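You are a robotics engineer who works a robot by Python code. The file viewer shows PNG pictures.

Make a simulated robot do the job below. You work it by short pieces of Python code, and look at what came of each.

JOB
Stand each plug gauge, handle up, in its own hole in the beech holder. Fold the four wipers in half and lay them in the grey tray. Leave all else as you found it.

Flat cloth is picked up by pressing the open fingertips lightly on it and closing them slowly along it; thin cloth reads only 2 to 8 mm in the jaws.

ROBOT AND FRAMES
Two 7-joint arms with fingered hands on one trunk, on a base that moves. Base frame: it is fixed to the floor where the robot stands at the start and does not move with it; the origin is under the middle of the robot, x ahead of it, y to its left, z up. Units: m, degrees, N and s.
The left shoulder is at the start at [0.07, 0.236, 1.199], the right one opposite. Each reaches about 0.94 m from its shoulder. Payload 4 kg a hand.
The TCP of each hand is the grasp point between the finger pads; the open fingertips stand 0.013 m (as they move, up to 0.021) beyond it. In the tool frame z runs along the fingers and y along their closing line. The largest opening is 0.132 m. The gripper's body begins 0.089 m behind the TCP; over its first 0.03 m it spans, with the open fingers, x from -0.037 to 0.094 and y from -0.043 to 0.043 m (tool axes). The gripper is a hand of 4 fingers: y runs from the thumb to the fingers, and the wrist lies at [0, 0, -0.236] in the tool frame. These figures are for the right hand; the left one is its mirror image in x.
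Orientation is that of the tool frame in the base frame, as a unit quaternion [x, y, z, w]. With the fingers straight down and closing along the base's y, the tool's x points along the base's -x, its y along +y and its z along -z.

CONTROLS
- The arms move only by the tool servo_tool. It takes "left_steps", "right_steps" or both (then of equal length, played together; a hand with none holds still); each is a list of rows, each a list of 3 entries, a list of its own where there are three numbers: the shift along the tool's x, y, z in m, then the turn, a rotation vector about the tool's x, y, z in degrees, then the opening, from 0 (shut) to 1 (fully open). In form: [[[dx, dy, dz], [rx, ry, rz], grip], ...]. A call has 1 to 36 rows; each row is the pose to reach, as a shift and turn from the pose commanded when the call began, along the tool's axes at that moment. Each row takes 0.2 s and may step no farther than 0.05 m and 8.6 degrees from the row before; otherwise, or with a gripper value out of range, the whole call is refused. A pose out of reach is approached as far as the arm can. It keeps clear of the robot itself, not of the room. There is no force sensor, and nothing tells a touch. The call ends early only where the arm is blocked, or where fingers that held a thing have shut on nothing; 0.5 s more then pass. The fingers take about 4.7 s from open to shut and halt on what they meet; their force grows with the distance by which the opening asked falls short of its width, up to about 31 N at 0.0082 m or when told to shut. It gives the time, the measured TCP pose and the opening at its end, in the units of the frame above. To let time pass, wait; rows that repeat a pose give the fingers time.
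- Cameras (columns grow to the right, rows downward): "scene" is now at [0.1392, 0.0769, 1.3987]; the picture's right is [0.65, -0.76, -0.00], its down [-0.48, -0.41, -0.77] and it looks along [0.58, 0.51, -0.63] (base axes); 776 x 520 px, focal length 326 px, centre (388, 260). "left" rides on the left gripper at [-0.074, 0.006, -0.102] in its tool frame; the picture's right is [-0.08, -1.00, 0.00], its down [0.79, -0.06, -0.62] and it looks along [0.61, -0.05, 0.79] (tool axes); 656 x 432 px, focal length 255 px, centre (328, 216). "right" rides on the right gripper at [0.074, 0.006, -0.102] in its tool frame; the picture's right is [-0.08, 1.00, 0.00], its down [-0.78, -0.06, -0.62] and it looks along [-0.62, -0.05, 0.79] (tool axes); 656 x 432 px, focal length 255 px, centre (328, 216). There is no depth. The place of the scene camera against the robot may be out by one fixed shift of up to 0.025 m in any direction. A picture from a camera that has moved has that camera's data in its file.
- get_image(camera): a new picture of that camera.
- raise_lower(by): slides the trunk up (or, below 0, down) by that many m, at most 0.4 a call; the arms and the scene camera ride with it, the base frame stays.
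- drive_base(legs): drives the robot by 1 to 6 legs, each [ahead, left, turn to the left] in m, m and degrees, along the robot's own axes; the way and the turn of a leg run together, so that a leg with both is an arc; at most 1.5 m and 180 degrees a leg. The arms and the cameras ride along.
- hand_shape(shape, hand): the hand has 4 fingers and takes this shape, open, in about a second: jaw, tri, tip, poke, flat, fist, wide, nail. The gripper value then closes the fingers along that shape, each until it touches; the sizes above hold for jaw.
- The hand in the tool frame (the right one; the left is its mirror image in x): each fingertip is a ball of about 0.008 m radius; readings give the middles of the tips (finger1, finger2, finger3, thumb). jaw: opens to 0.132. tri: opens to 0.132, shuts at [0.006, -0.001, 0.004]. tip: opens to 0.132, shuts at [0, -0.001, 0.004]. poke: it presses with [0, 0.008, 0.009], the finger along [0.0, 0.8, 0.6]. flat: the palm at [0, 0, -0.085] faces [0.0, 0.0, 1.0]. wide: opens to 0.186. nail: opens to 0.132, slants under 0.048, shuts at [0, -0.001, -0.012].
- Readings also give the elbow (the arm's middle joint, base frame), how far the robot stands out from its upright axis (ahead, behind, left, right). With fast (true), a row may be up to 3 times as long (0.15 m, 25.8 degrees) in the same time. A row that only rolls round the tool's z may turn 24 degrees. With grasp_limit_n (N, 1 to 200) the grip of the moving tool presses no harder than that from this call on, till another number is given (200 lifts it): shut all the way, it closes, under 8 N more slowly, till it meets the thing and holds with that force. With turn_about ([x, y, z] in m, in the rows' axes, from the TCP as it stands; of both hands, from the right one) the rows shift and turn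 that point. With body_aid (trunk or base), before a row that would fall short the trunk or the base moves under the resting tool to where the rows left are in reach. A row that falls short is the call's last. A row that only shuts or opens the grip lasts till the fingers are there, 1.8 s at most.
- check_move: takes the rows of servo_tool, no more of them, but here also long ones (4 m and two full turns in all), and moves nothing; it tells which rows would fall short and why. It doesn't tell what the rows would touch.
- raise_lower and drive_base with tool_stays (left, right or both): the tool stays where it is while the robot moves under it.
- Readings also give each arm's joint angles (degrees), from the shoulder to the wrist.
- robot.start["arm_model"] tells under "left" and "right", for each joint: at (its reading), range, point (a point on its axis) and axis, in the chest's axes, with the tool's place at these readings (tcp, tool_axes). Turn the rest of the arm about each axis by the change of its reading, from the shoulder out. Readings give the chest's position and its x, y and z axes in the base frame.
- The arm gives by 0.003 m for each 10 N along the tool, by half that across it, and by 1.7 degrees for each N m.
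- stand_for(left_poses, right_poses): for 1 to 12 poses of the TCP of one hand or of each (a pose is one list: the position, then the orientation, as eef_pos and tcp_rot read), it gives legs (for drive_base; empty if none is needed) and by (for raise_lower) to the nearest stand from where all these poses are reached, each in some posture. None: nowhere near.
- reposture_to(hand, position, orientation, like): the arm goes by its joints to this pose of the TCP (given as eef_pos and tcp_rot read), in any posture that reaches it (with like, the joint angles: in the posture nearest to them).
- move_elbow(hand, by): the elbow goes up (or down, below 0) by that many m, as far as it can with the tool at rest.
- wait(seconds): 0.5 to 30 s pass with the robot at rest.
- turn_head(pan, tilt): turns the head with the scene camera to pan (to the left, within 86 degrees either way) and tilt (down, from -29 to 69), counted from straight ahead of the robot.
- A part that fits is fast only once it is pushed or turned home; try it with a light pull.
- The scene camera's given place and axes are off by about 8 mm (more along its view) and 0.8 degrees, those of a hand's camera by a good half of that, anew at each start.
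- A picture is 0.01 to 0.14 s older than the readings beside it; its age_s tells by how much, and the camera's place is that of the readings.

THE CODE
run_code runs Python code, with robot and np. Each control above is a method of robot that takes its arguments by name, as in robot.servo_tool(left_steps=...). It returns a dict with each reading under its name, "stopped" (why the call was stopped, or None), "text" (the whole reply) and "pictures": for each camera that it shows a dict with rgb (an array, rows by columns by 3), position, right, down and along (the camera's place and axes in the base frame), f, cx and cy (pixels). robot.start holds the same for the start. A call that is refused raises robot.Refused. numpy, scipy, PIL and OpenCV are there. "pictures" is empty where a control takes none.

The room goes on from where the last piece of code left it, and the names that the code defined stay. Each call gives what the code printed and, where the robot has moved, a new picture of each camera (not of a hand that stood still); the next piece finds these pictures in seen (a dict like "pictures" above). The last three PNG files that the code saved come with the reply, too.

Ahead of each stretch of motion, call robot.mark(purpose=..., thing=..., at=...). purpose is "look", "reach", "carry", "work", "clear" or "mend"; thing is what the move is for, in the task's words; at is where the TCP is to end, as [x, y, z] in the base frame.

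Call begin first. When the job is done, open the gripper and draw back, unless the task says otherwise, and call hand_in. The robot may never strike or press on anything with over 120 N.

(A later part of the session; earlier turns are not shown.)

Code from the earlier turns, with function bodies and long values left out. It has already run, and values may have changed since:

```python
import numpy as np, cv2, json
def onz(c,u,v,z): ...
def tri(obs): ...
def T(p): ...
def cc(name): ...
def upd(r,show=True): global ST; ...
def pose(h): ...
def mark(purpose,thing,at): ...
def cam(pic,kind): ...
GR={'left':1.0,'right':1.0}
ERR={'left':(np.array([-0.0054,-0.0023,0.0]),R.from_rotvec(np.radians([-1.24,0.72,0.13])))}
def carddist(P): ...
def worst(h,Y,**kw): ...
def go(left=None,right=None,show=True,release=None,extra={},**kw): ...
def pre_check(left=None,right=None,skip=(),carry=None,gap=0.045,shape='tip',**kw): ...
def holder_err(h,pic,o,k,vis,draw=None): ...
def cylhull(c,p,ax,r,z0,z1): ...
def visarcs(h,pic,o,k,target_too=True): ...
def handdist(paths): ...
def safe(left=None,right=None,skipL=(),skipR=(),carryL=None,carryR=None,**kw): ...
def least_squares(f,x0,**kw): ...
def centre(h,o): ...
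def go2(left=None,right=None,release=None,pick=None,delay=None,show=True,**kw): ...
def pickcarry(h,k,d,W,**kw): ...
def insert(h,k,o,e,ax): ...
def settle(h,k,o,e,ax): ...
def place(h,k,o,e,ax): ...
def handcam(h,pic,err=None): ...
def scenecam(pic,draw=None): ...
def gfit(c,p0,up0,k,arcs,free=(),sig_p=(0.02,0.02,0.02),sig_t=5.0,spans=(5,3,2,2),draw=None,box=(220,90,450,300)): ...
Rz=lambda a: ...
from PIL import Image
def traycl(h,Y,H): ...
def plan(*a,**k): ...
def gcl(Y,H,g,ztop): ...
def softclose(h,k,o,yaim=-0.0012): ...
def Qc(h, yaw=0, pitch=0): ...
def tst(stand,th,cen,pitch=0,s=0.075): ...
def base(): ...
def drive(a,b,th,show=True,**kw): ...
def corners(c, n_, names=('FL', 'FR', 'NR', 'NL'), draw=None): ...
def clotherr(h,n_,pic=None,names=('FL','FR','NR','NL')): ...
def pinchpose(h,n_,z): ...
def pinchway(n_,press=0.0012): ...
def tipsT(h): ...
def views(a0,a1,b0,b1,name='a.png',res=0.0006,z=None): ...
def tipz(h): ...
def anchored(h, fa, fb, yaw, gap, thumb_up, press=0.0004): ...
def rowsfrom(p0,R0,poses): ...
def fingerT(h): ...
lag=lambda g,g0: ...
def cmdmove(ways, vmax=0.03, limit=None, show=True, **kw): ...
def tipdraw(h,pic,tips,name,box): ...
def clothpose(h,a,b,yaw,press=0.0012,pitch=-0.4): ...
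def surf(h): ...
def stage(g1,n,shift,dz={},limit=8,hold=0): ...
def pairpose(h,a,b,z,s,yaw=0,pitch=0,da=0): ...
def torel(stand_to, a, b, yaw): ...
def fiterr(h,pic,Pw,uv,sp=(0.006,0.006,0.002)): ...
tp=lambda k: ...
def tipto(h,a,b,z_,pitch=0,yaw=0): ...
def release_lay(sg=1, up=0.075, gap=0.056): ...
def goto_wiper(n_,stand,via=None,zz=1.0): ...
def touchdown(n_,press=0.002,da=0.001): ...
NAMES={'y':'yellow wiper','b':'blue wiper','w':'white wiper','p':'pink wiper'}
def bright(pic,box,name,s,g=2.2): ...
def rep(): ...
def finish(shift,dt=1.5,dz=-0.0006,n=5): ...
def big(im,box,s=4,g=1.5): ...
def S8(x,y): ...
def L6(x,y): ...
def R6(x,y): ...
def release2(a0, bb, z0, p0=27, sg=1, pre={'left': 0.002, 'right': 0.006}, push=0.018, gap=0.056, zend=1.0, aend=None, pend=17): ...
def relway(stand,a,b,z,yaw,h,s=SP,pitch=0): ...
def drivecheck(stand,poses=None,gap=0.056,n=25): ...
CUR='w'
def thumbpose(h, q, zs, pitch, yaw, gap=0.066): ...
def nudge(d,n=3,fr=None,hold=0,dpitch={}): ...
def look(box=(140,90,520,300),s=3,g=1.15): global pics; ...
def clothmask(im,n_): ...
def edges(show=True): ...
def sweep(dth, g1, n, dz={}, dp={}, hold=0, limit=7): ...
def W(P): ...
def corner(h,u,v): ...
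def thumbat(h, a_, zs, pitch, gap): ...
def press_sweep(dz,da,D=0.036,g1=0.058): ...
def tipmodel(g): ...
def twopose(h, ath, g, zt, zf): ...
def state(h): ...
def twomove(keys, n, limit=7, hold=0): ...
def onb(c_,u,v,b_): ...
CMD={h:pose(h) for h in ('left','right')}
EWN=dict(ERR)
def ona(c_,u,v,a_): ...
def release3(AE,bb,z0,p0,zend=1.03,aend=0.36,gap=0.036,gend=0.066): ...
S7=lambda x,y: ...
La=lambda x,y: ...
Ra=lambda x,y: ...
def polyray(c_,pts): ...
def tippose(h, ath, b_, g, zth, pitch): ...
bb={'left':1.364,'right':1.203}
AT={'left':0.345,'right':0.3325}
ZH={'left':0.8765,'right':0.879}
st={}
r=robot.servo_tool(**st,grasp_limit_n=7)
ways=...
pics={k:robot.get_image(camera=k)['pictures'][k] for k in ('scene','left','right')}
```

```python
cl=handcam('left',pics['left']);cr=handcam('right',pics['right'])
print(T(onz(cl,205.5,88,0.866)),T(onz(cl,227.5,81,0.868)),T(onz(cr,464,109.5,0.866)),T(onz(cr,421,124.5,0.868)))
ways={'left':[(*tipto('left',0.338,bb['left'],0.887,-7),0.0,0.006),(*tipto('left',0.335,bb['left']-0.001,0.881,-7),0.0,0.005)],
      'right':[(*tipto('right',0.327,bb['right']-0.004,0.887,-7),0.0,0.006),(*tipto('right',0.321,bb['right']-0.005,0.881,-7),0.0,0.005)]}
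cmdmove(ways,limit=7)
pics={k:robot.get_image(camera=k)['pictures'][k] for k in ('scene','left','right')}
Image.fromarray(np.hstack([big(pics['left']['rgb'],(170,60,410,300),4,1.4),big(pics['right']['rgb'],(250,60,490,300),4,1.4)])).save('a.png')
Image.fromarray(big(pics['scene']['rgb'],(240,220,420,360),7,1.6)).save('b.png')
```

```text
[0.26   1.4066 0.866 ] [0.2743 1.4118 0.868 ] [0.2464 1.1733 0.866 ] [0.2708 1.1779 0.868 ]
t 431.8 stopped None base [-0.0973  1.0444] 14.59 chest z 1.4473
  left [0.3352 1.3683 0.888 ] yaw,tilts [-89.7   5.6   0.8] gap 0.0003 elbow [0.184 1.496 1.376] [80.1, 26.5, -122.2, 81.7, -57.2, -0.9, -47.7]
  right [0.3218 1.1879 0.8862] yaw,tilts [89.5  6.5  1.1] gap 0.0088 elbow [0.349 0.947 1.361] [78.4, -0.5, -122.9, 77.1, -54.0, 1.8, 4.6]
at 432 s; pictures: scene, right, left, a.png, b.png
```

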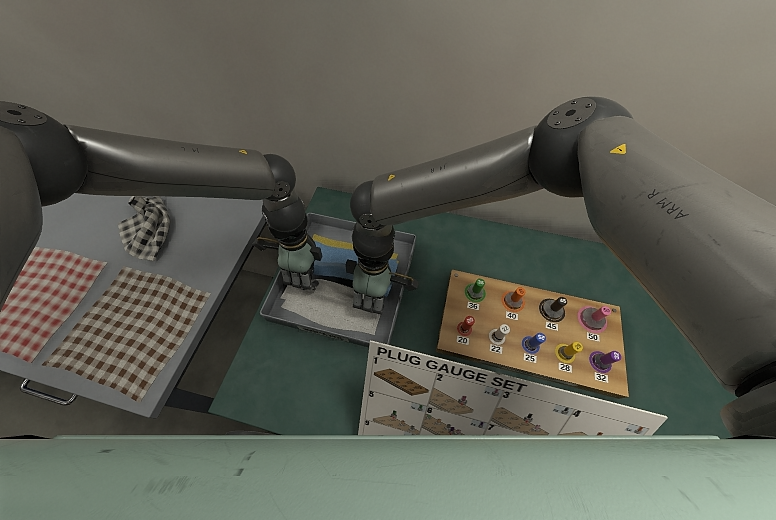

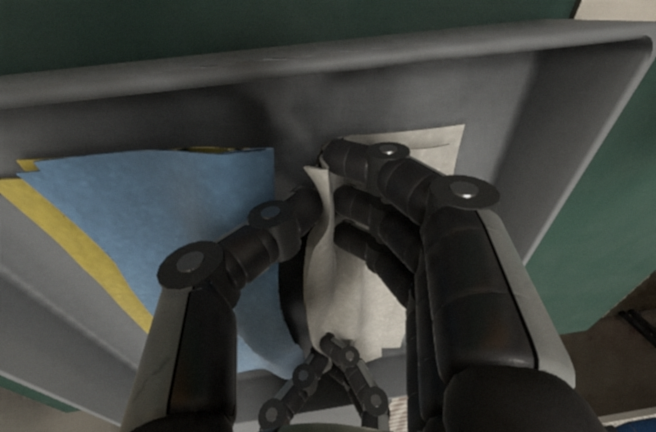

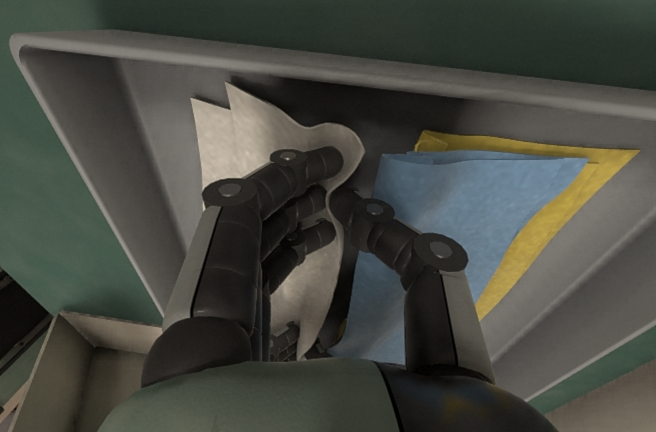

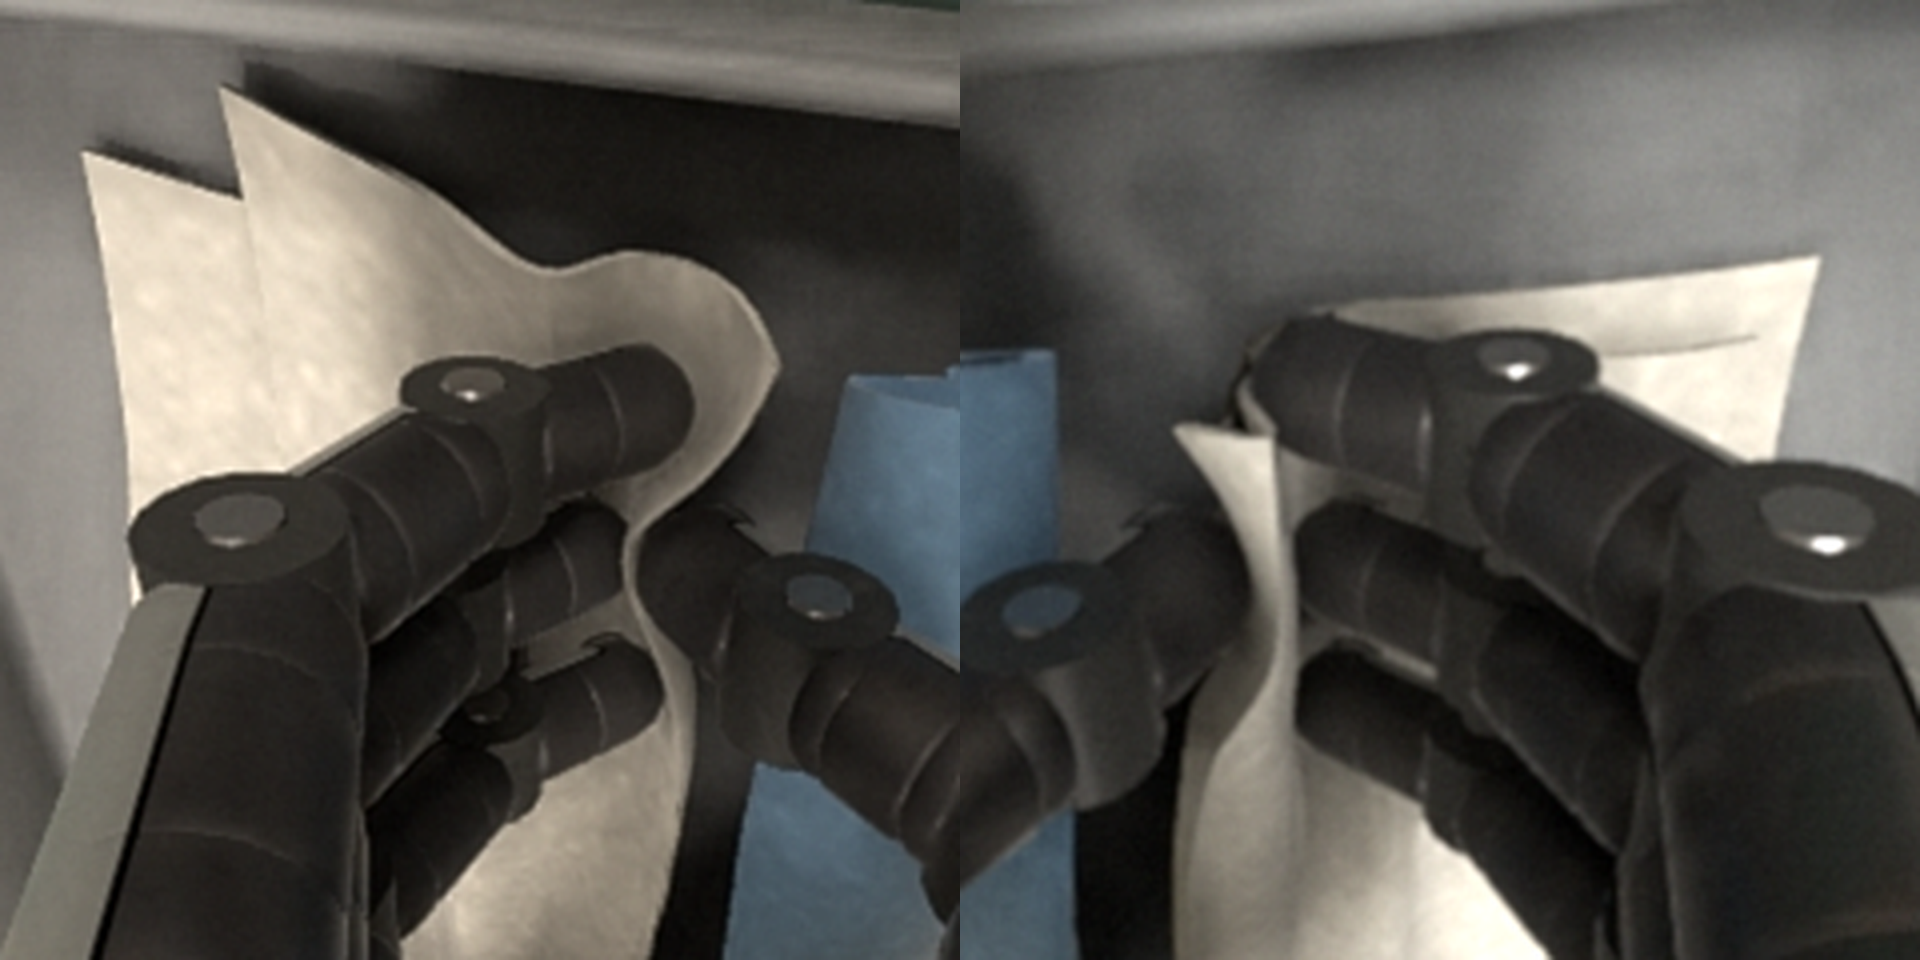

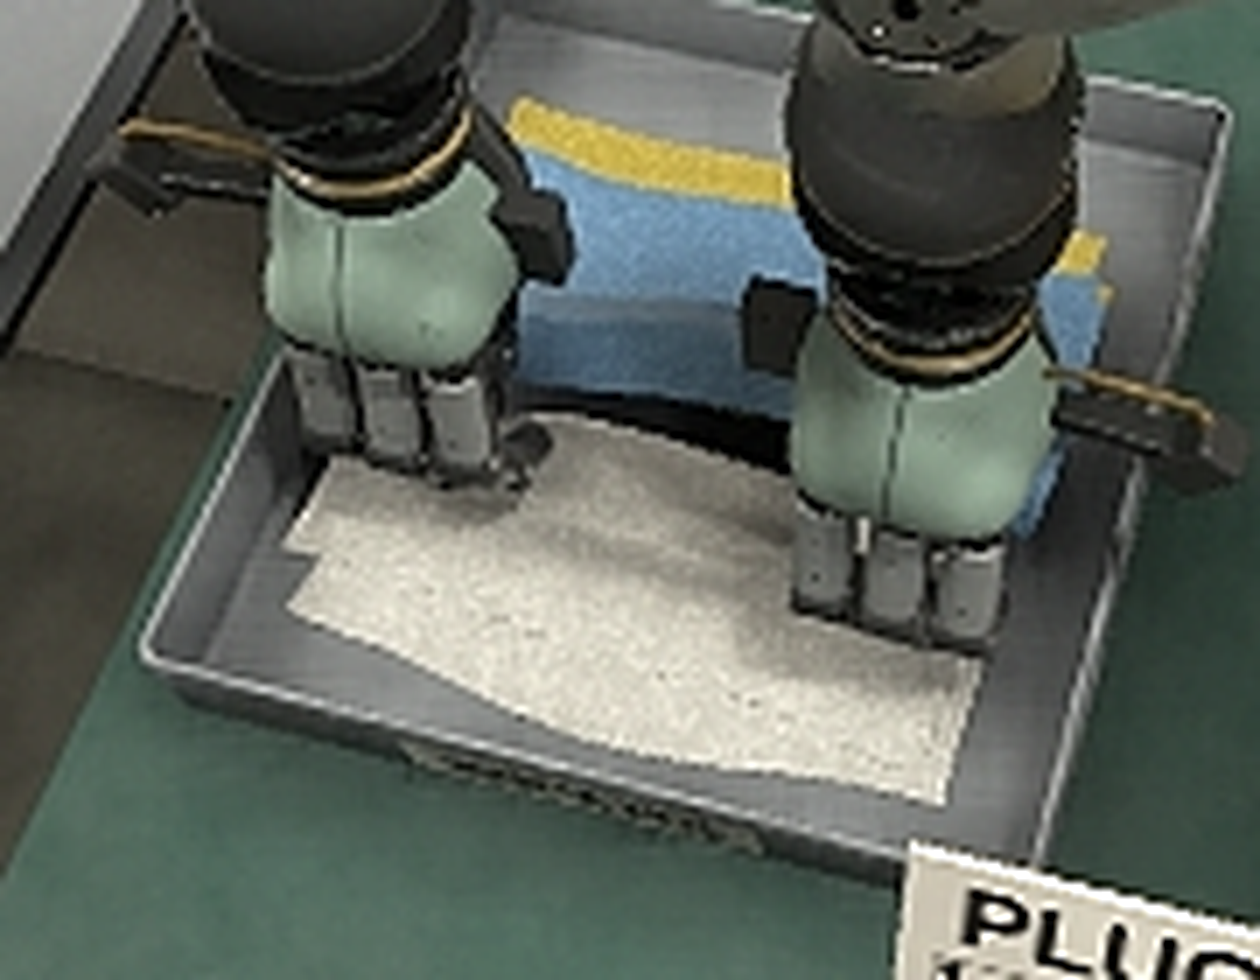

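```python
bb={'left':1.364,'right':1.199}
K=[(0.312,0.915,-7,0.014),(0.262,0.975,-11,0.02),(0.229,1.018,-14,0.016)]
ways={h:[(*tipto(h,a,bb[h],z_,pt),0.0,v) for a,z_,pt,v in K] for h in bb}
assert safe(**ways)
mark('mend',NAMES[CUR],ways['left'][-1][0])
cmdmove(ways,limit=7)
pics={k:robot.get_image(camera=k)['pictures'][k] for k in ('scene','left','right')}
Image.fromarray(np.hstack([big(pics['left']['rgb'],(290,50,420,210),6,1.4),big(pics['right']['rgb'],(250,50,380,210),6,1.4)])).save('a.png')
Image.fromarray(big(pics['scene']['rgb'],(220,240,400,380),7,1.6)).save('b.png')
```

```text
rows 12 every row is in reach {'left': {}, 'right': {'card': 12}} hands 87.0
t 434.7 stopped None base [-0.0973  1.0444] 14.59 chest z 1.4455
  left [0.23   1.3692 1.0243] yaw,tilts [-89.5  12.8   0.9] gap 0.0003 elbow [0.133 1.559 1.455] [95.0, 40.4, -118.7, 113.2, -72.8, 3.6, -33.4]
  right [0.231  1.1893 1.0234] yaw,tilts [89.6 13.8  1.1] gap 0.0086 elbow [0.367 0.923 1.429] [89.1, 4.6, -110.3, 102.0, -64.2, 7.2, 21.6]
at 435 s; pictures: scene, right, left, a.png, b.png
```

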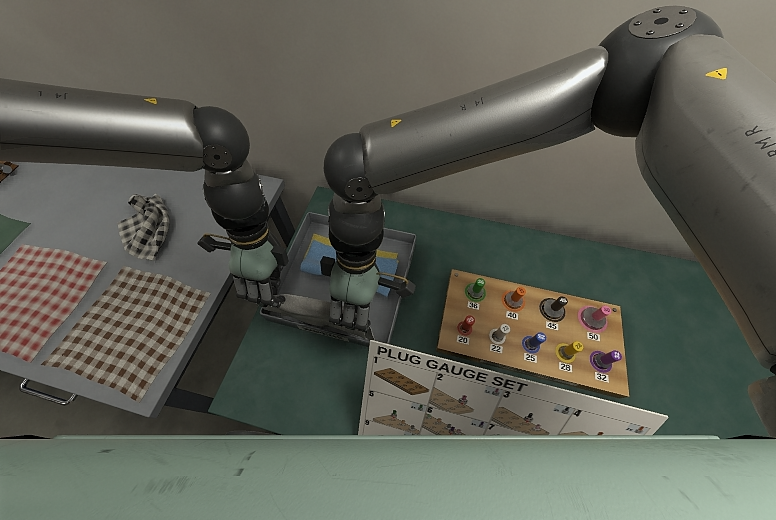

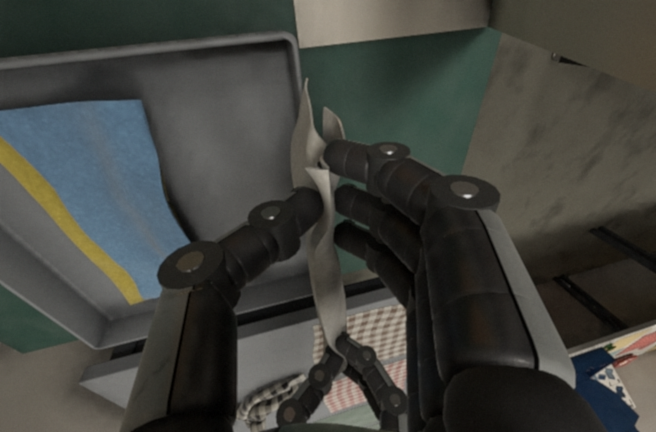

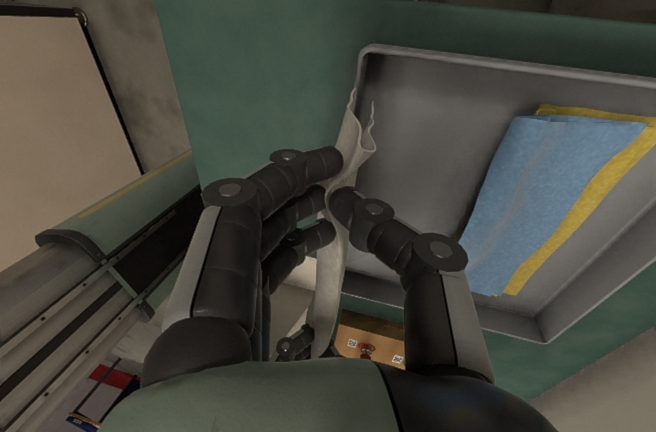

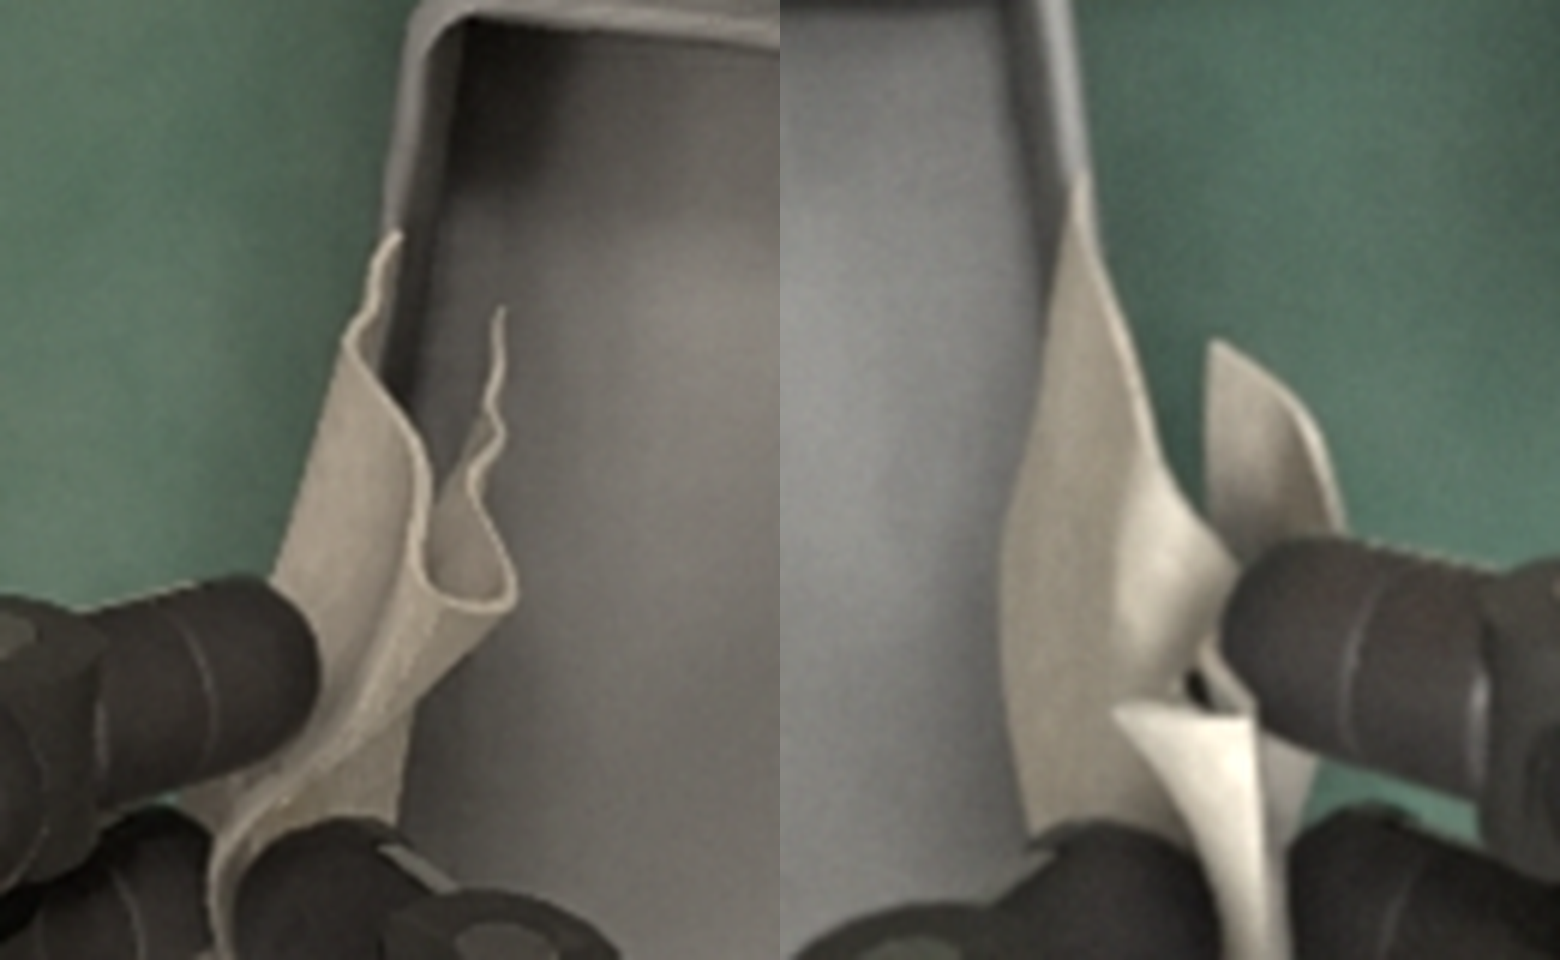

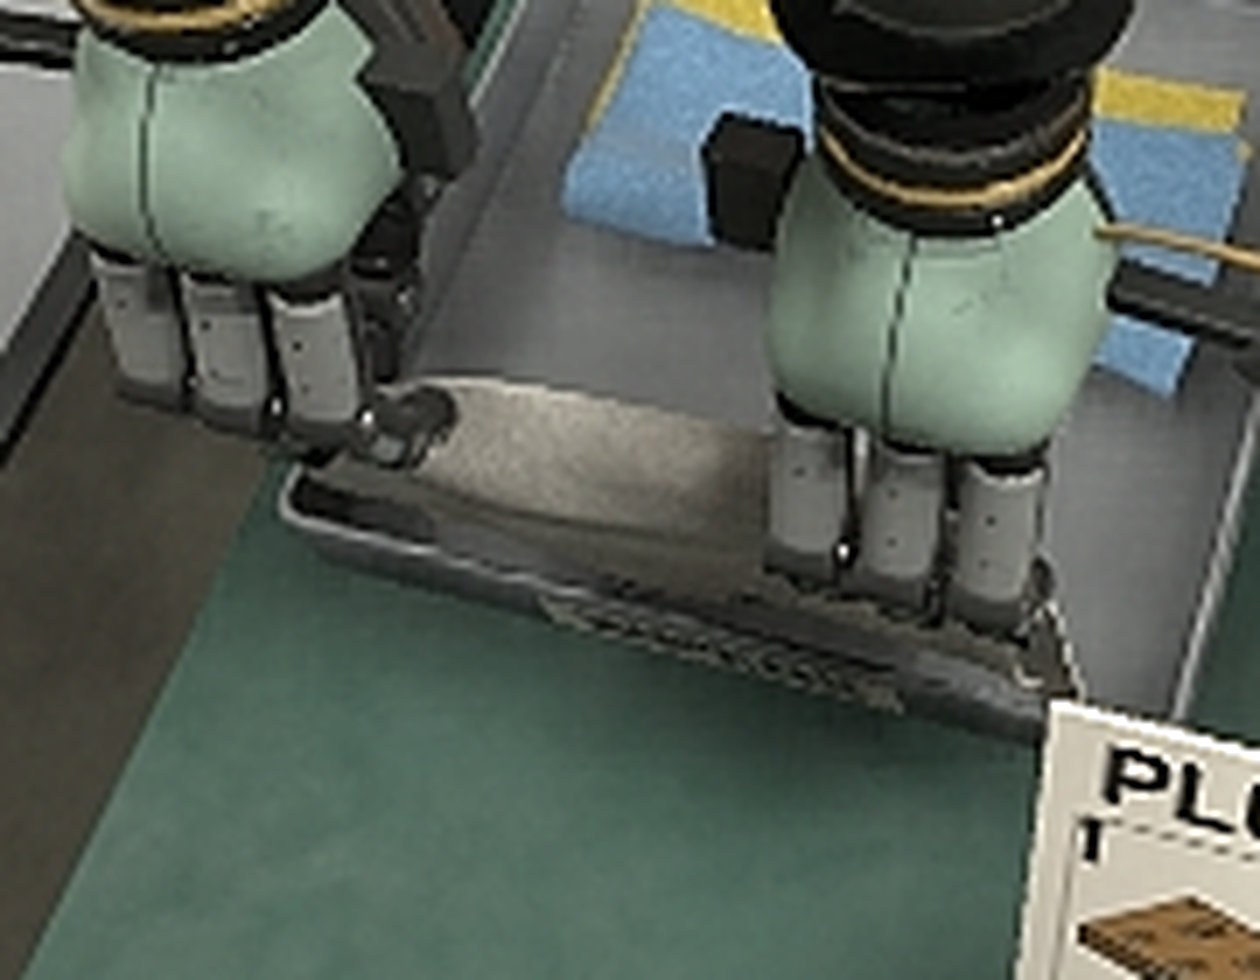

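```python
cs=cam(pics['scene'],'scene');cl=handcam('left',pics['left']);cr=handcam('right',pics['right'])
La=lambda x,y:(290+x/6-0.5,50+y/6-0.5)
Ra=lambda x,y:(250+(x-780)/6-0.5,50+y/6-0.5)
S7=lambda x,y:(220+x/7-0.5,240+y/7-0.5)
for b_ in (1.39,1.395,1.40,1.405,1.41): print('L far',onb(cl,*La(502,305),b_),'near',onb(cl,*La(400,230),b_))
for b_ in (1.16,1.165,1.17,1.175,1.18): print('R far',onb(cr,*Ra(1080,172),b_),'near',onb(cr,*Ra(1215,338),b_))
P,e=tri([(cs,*S7(1082,702)),(cr,*Ra(1080,172))]);print(T(P),e)
P,e=tri([(cs,*S7(1040,685)),(cr,*Ra(1215,338))]);print(T(P),e)
for h in bb: print(h,fingerT(h).round(4))
```

```text
L far [0.2337 1.39   0.8937] near [0.2121 1.39   0.8508]
L far [0.2352 1.395  0.917 ] near [0.2156 1.395  0.8783]
L far [0.2366 1.4    0.9404] near [0.2192 1.4    0.9058]
L far [0.238  1.405  0.9637] near [0.2227 1.405  0.9334]
L far [0.2395 1.41   0.987 ] near [0.2263 1.41   0.9609]
R far [0.2211 1.16   0.918 ] near [0.2231 1.16   0.9962]
R far [0.2168 1.165  0.8872] near [0.2191 1.165  0.9773]
R far [0.2125 1.17   0.8563] near [0.2151 1.17   0.9584]
R far [0.2082 1.175  0.8255] near [0.2111 1.175  0.9395]
R far [0.2039 1.18   0.7946] near [0.2071 1.18   0.9205]
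[0.2201 1.1618 0.9105] [array([0.3, 0.1]), array([0.1, 0.9])]
[0.2125 1.1721 0.9469] [array([-0.4, -0.2]), array([ 0.1, -1.5])]
left [[0.2259 1.3855 1.0194]
 [0.2188 1.3629 1.0192]
 [0.2259 1.3405 1.0193]
 [0.2371 1.3636 1.0177]]
right [[0.2222 1.1751 1.0201]
 [0.2192 1.1988 1.0208]
 [0.2208 1.2217 1.0206]
 [0.2397 1.1982 1.0183]]
at 435 s; pictures: none, as the robot has not moved
```

```python
KL=[(0.238,1.012,-14,0.012),(0.243,0.998,-14,0.012),(0.256,0.984,-13,0.013),(0.30,0.94,-9,0.017),(0.343,0.899,-4,0.014),(0.351,0.894,-3,0.008)]
KR=[(0.241,1.002,-14,0.012),(0.243,0.984,-14,0.012),(0.254,0.970,-13,0.013),(0.292,0.931,-9,0.017),(0.329,0.896,-4,0.014),(0.337,0.892,-3,0.008)]
ways={h:[(*tipto(h,a,bb[h],z_,pt),0.0,v) for a,z_,pt,v in K_] for h,K_ in (('left',KL),('right',KR))}
assert safe(**ways)
cmdmove(ways,limit=7)
def traylook():
    global pics
    pics={k:robot.get_image(camera=k)['pictures'][k] for k in ('scene','left','right')}
    Image.fromarray(np.hstack([big(pics['left']['rgb'],(150,60,390,300),4,1.4),big(pics['right']['rgb'],(270,60,510,300),4,1.4)])).save('a.png')
    Image.fromarray(big(pics['scene']['rgb'],(240,220,420,360),7,1.6)).save('b.png')
traylook()
```

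```text
rows 15 every row is in reach {'left': {}, 'right': {'card': 12}} hands 87.0
t 439.6 stopped None base [-0.0973  1.0444] 14.59 chest z 1.4462
  left [0.3512 1.3694 0.9003] yaw,tilts [-89.7   1.6   0.8] gap 0.0003 elbow [0.178 1.505 1.381] [81.1, 28.5, -120.6, 84.3, -56.4, -4.3, -47.6]
  right [0.3379 1.1892 0.8979] yaw,tilts [89.7  3.   1.4] gap 0.0086 elbow [0.352 0.945 1.372] [80.4, -0.1, -122.7, 79.1, -54.5, -1.0, 5.7]
at 440 s; pictures: scene, right, left, a.png, b.png
```

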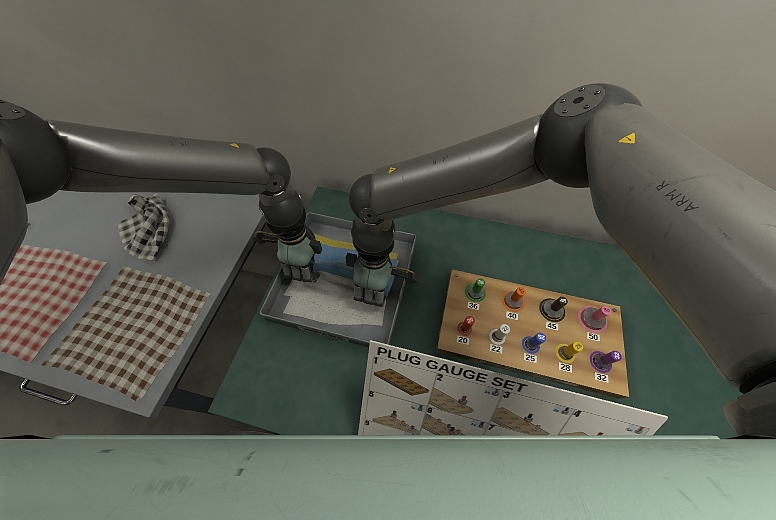

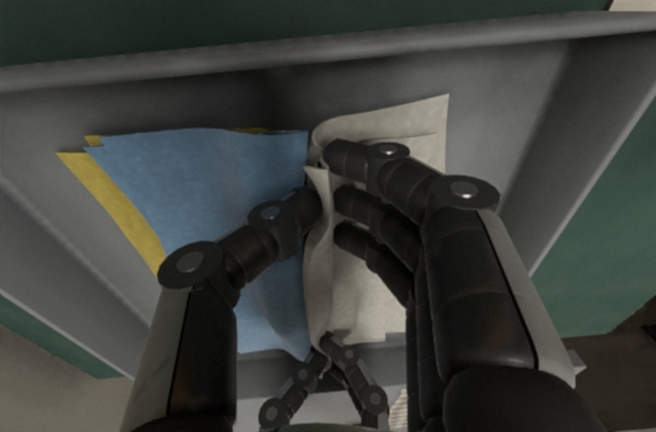

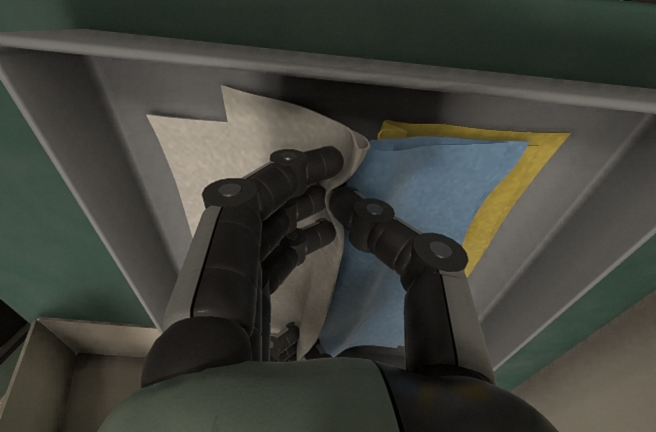

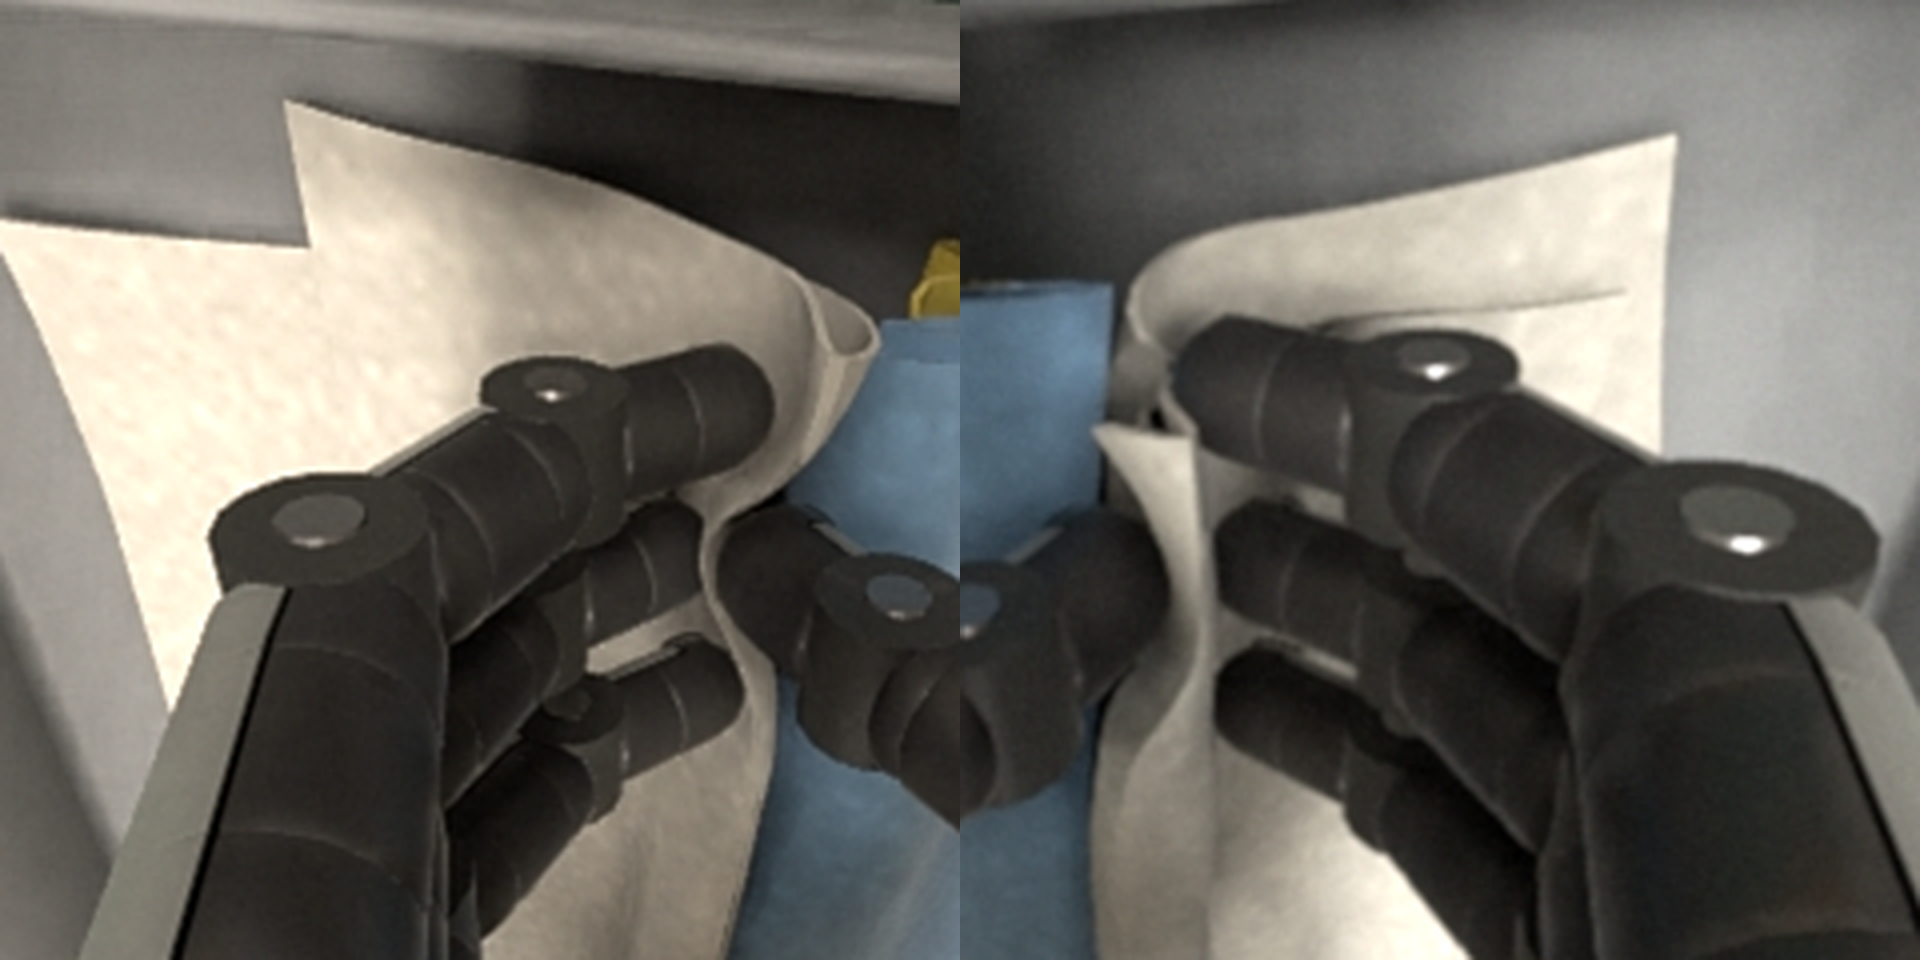

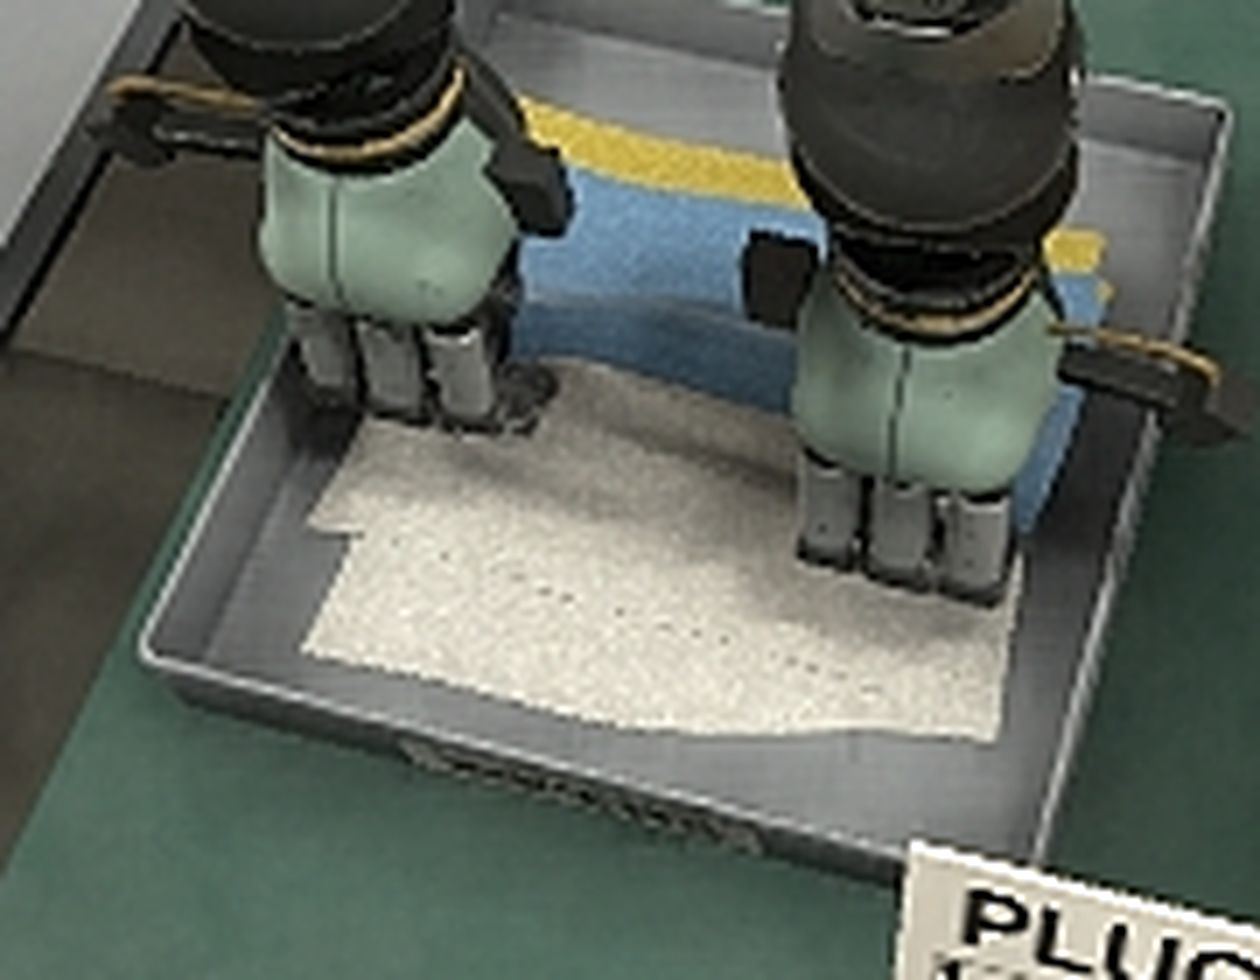

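```python
K=[(0.325,0.925,-3,0.014),(0.315,1.0,0,0.022),(0.35,1.11,0,0.025)]
ways={h:[(*tipto(h,a,bb[h],z_,pt),0.0,v) for a,z_,pt,v in K] for h in bb}
assert safe(**ways)
SW2=(-0.18,0.47,0)
drivecheck(SW2,{h:ways[h][-1][:2] for h in ways},gap=0.005)
mark('mend',NAMES[CUR],[0.27,0.54,1.01])
cmdmove(ways,limit=7)
drive(*SW2)
CMD={h:pose(h) for h in ('left','right')};ERR.update(EWN)
for h in bb: print(h,fingerT(h).round(4))
```

```text
rows 13 every row is in reach {'left': {}, 'right': {}} hands 87.0
{'left': {'card': 62}, 'right': {'card': 50}} base a max -0.097
t 442.8 stopped None base [-0.0973  1.0444] 14.59 chest z 1.4474
  left [0.3499 1.3689 1.1167] yaw,tilts [-89.5  -1.2   0.9] gap 0.0003 elbow [0.138 1.545 1.515] [105.9, 37.8, -114.9, 107.4, -71.9, 5.8, -36.1]
  right [0.3511 1.1882 1.116 ] yaw,tilts [89.8 -0.1  1.3] gap 0.0085 elbow [0.366 0.907 1.512] [102.2, 7.2, -107.9, 99.4, -70.7, 8.7, 16.8]
t 446.4 stopped None base [-0.1773  0.4604] 0.49 chest z 1.4475
  left [0.3371 0.6707 1.1157] yaw,tilts [-103.5   -1.5    0.5] gap 0.0003 elbow [0.174 0.892 1.515] [105.9, 37.8, -115.0, 107.4, -71.9, 5.7, -36.1]
  right [0.2937 0.4954 1.1153] yaw,tilts [75.8 -0.4  1.1] gap 0.0085 elbow [0.24  0.217 1.512] [102.2, 7.1, -107.9, 99.4, -70.7, 8.6, 16.9]
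left [[0.3329 0.6918 1.1119]
 [0.321  0.6713 1.1102]
 [0.3224 0.648  1.1123]
 [0.3388 0.6679 1.1132]]
right [[0.2799 0.4792 1.1101]
 [0.2826 0.503  1.1103]
 [0.2897 0.5248 1.1109]
 [0.302  0.4978 1.1129]]
at 447 s; pictures: scene, right, left
```

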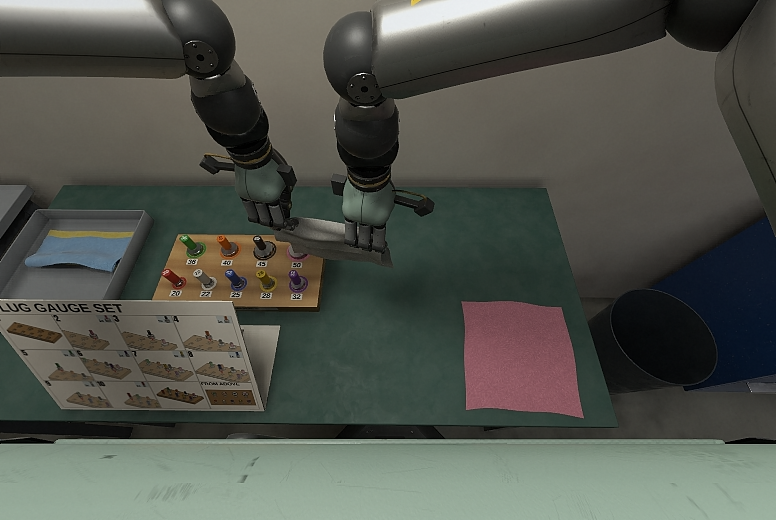

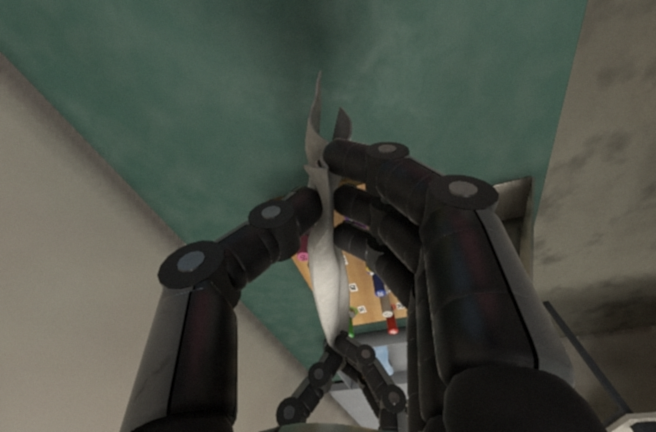

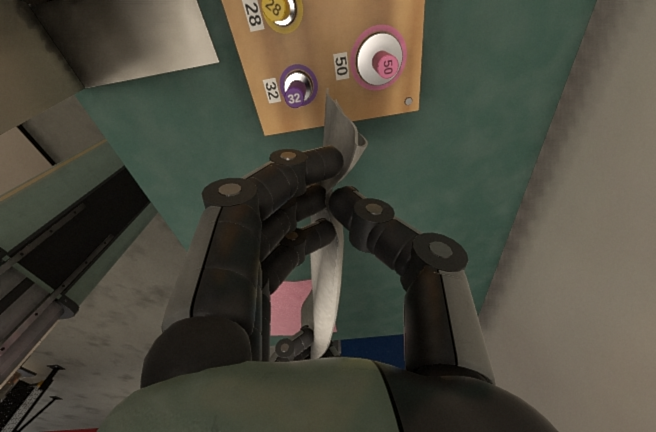

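```python
bw={'left':0.5425,'right':0.3725}
K=[(0.265,1.04,0,0.03),(0.25,1.0,0,0.02),(0.232,0.975,2,0.016),(0.185,0.935,8,0.018),(0.14,0.90,13,0.016),(0.115,0.884,15,0.012)]
ways={h:[(*tipto(h,a,bw[h],z_,pt),0.0,v) for a,z_,pt,v in K] for h in bw}
assert safe(**ways)
cmdmove(ways,limit=7)
st={}
for h in bw:
    P=[(*tipto(h,0.115-0.003*i,bw[h],0.884+0.001*i,15-1.5*i),0.1/.132) for i in range(6)]
    P+=[(*tipto(h,a,bw[h],z_,pt),0.1/.132) for a,z_,pt in ((0.098,0.896,6),(0.098,0.908,4),(0.104,0.922,2),(0.116,0.934,0),(0.132,0.94,-2),(0.15,0.94,-4),(0.166,0.935,-6),(0.176,0.928,-8),(0.18,0.922,-9))]
    st[h+'_steps']=rowsfrom(*CMD[h],P);CMD[h]=P[-1][:2];GR[h]=P[-1][2]
r=robot.servo_tool(**st);upd(r)
pics=views(0.02,0.34,0.29,0.63)
```

```text
rows 21 every row is in reach {'left': {}, 'right': {}} hands 81.0
t 451.7 stopped None base [-0.1774  0.4603] 0.49 chest z 1.4483
  left [0.1193 0.542  0.888 ] yaw,tilts [-90.5 -16.2   1.2] gap 0.0003 elbow [0.212 0.73  1.313] [70.5, 8.6, -130.0, 117.8, -67.5, -51.7, 20.7]
  right [0.1148 0.3656 0.8884] yaw,tilts [ 90.  -14.2   0.4] gap 0.0085 elbow [0.207 0.149 1.307] [68.7, 17.6, -127.6, 120.7, -63.3, -53.4, 12.5]
t 456.4 stopped None base [-0.1774  0.4603] 0.49 chest z 1.4468
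  left [0.1863 0.5424 0.9258] yaw,tilts [-90.4   7.6   1.2] gap 0.1008 elbow [0.223 0.782 1.375] [80.3, 17.9, -118.9, 105.3, -63.1, -9.8, -5.1]
  right [0.1816 0.3664 0.926 ] yaw,tilts [89.7  9.6  0.7] gap 0.0995 elbow [0.217 0.112 1.365] [77.9, 24.4, -116.0, 107.1, -63.9, -10.0, -8.3]
at 456 s; pictures: scene, right, left, a.png
```

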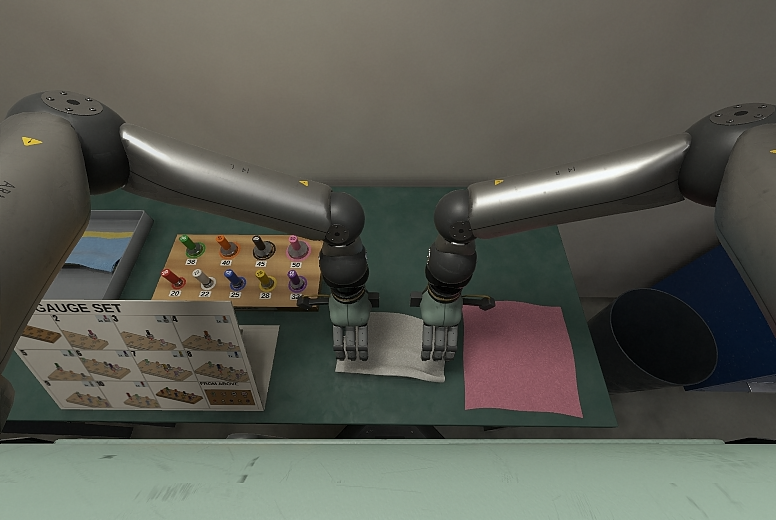

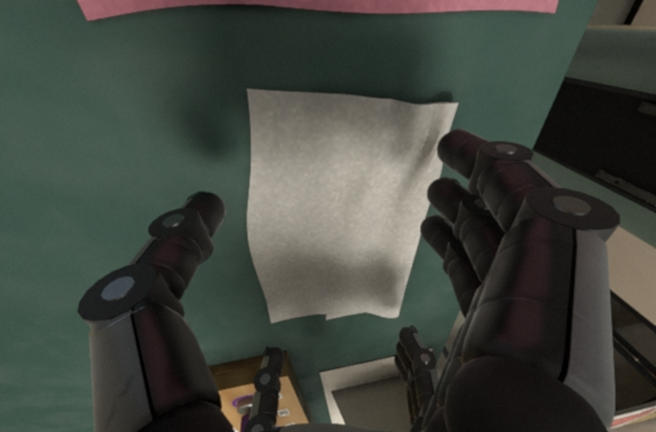

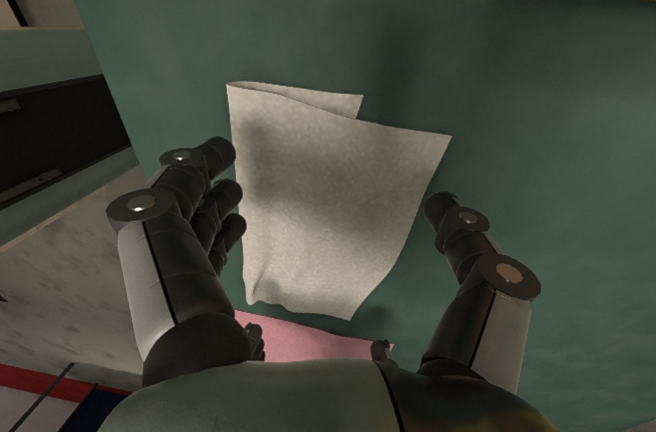

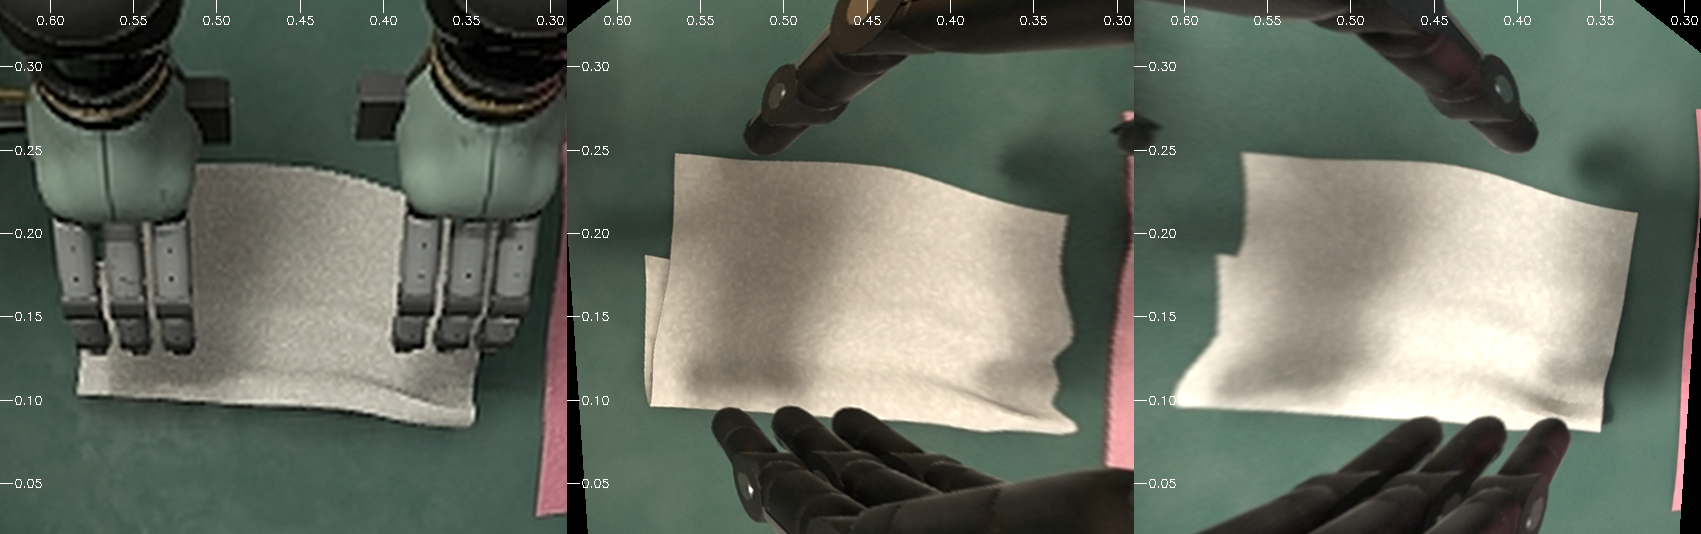

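```python
def thumbab(h,a,b_,zs,pitch,gap,yaw=0):
    p,Rm=thumbpose(h,(a,b_),zs+ERR[h][0][2],pitch,yaw,gap);return p,Rm,gap/.132
TB={'left':(0.226,0.538),'right':(0.199,0.357)}
ways={h:[(*thumbab(h,*TB[h],0.88,-9,0.1),0.016),(*thumbab(h,*TB[h],0.868,-9,0.1),0.007)] for h in TB}
cmdmove(ways);rep()
st={}
for h,d in (('left',0.095),('right',0.115)):
    p0,R0=CMD[h];dz=(0.8605 if h=='left' else 0.8612)-surf(h)[3]/1000
    P=[(p0+[0,0,dz*0.6],R0,GR[h]),(p0+[0,0,dz],R0,GR[h])]
    for f in (0.04,0.13,0.27,0.43,0.59,0.75,0.9,1.0): P.append((p0+[d*f,0.002*f,dz+0.0003*f],R0,GR[h]))
    st[h+'_steps']=rowsfrom(p0,R0,P);CMD[h]=P[-1][:2]
    print(h,dz,worst(h,[np.r_[p+[0.1,0,0],Rm.as_quat()] for p,Rm,_ in P],gap=0.1))
r=robot.servo_tool(**st);upd(r,False);rep();pics=views(0.04,0.40,0.29,0.63)
```

```text
t 458.2 stopped None base [-0.1774  0.4603] 0.49 chest z 1.4473
  left [0.1726 0.537  0.891 ] yaw,tilts [-90.4   7.6   1.2] gap 0.1008 elbow [0.219 0.771 1.35 ] [76.0, 16.1, -120.8, 101.9, -60.4, -12.8, -6.5]
  right [0.1405 0.3506 0.8902] yaw,tilts [89.6  9.6  0.7] gap 0.0995 elbow [0.206 0.103 1.341] [73.7, 25.9, -120.1, 109.2, -59.4, -16.3, -8.7]
left [-0.2 -2.6  0.2] [ 0.28 -0.1  -0.2 ] [887.9 887.4 887.1 867.8] [[-0.0229, 0.058, 0.0044], [0.0, 0.0575, 0.0048], [0.0224, 0.0582, 0.0051], [0.0, -0.0601, 0.0045]]
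right [-0.3 -1.7 -0.6] [ 0.18  0.01 -0.13] [886.4 886.4 886.7 868.5] [[0.0234, 0.0589, 0.0052], [-0.0002, 0.058, 0.0051], [-0.0231, 0.0578, 0.0049], [-0.0002, -0.06, 0.0028]]
left -0.007299999999999862 {}
right -0.007300000000000084 {}
left [-0.6 -2.4  1.3] [ 0.44 -0.28 -0.05] [881.9 881.3 880.9 863.6] [[-0.0229, 0.058, 0.0044], [0.0, 0.0575, 0.0048], [0.0224, 0.0582, 0.0051], [0.0002, -0.0597, 0.003]]
right [-0.2 -0.8  1. ] [ 0.22 -0.57 -0.14] [879.4 880.5 880.7 862.4] [[0.0231, 0.0584, 0.0061], [-0.0002, 0.058, 0.0051], [-0.0231, 0.0578, 0.0049], [0.0004, -0.0616, 0.0039]]
at 461 s; pictures: scene, right, left, a.png
```

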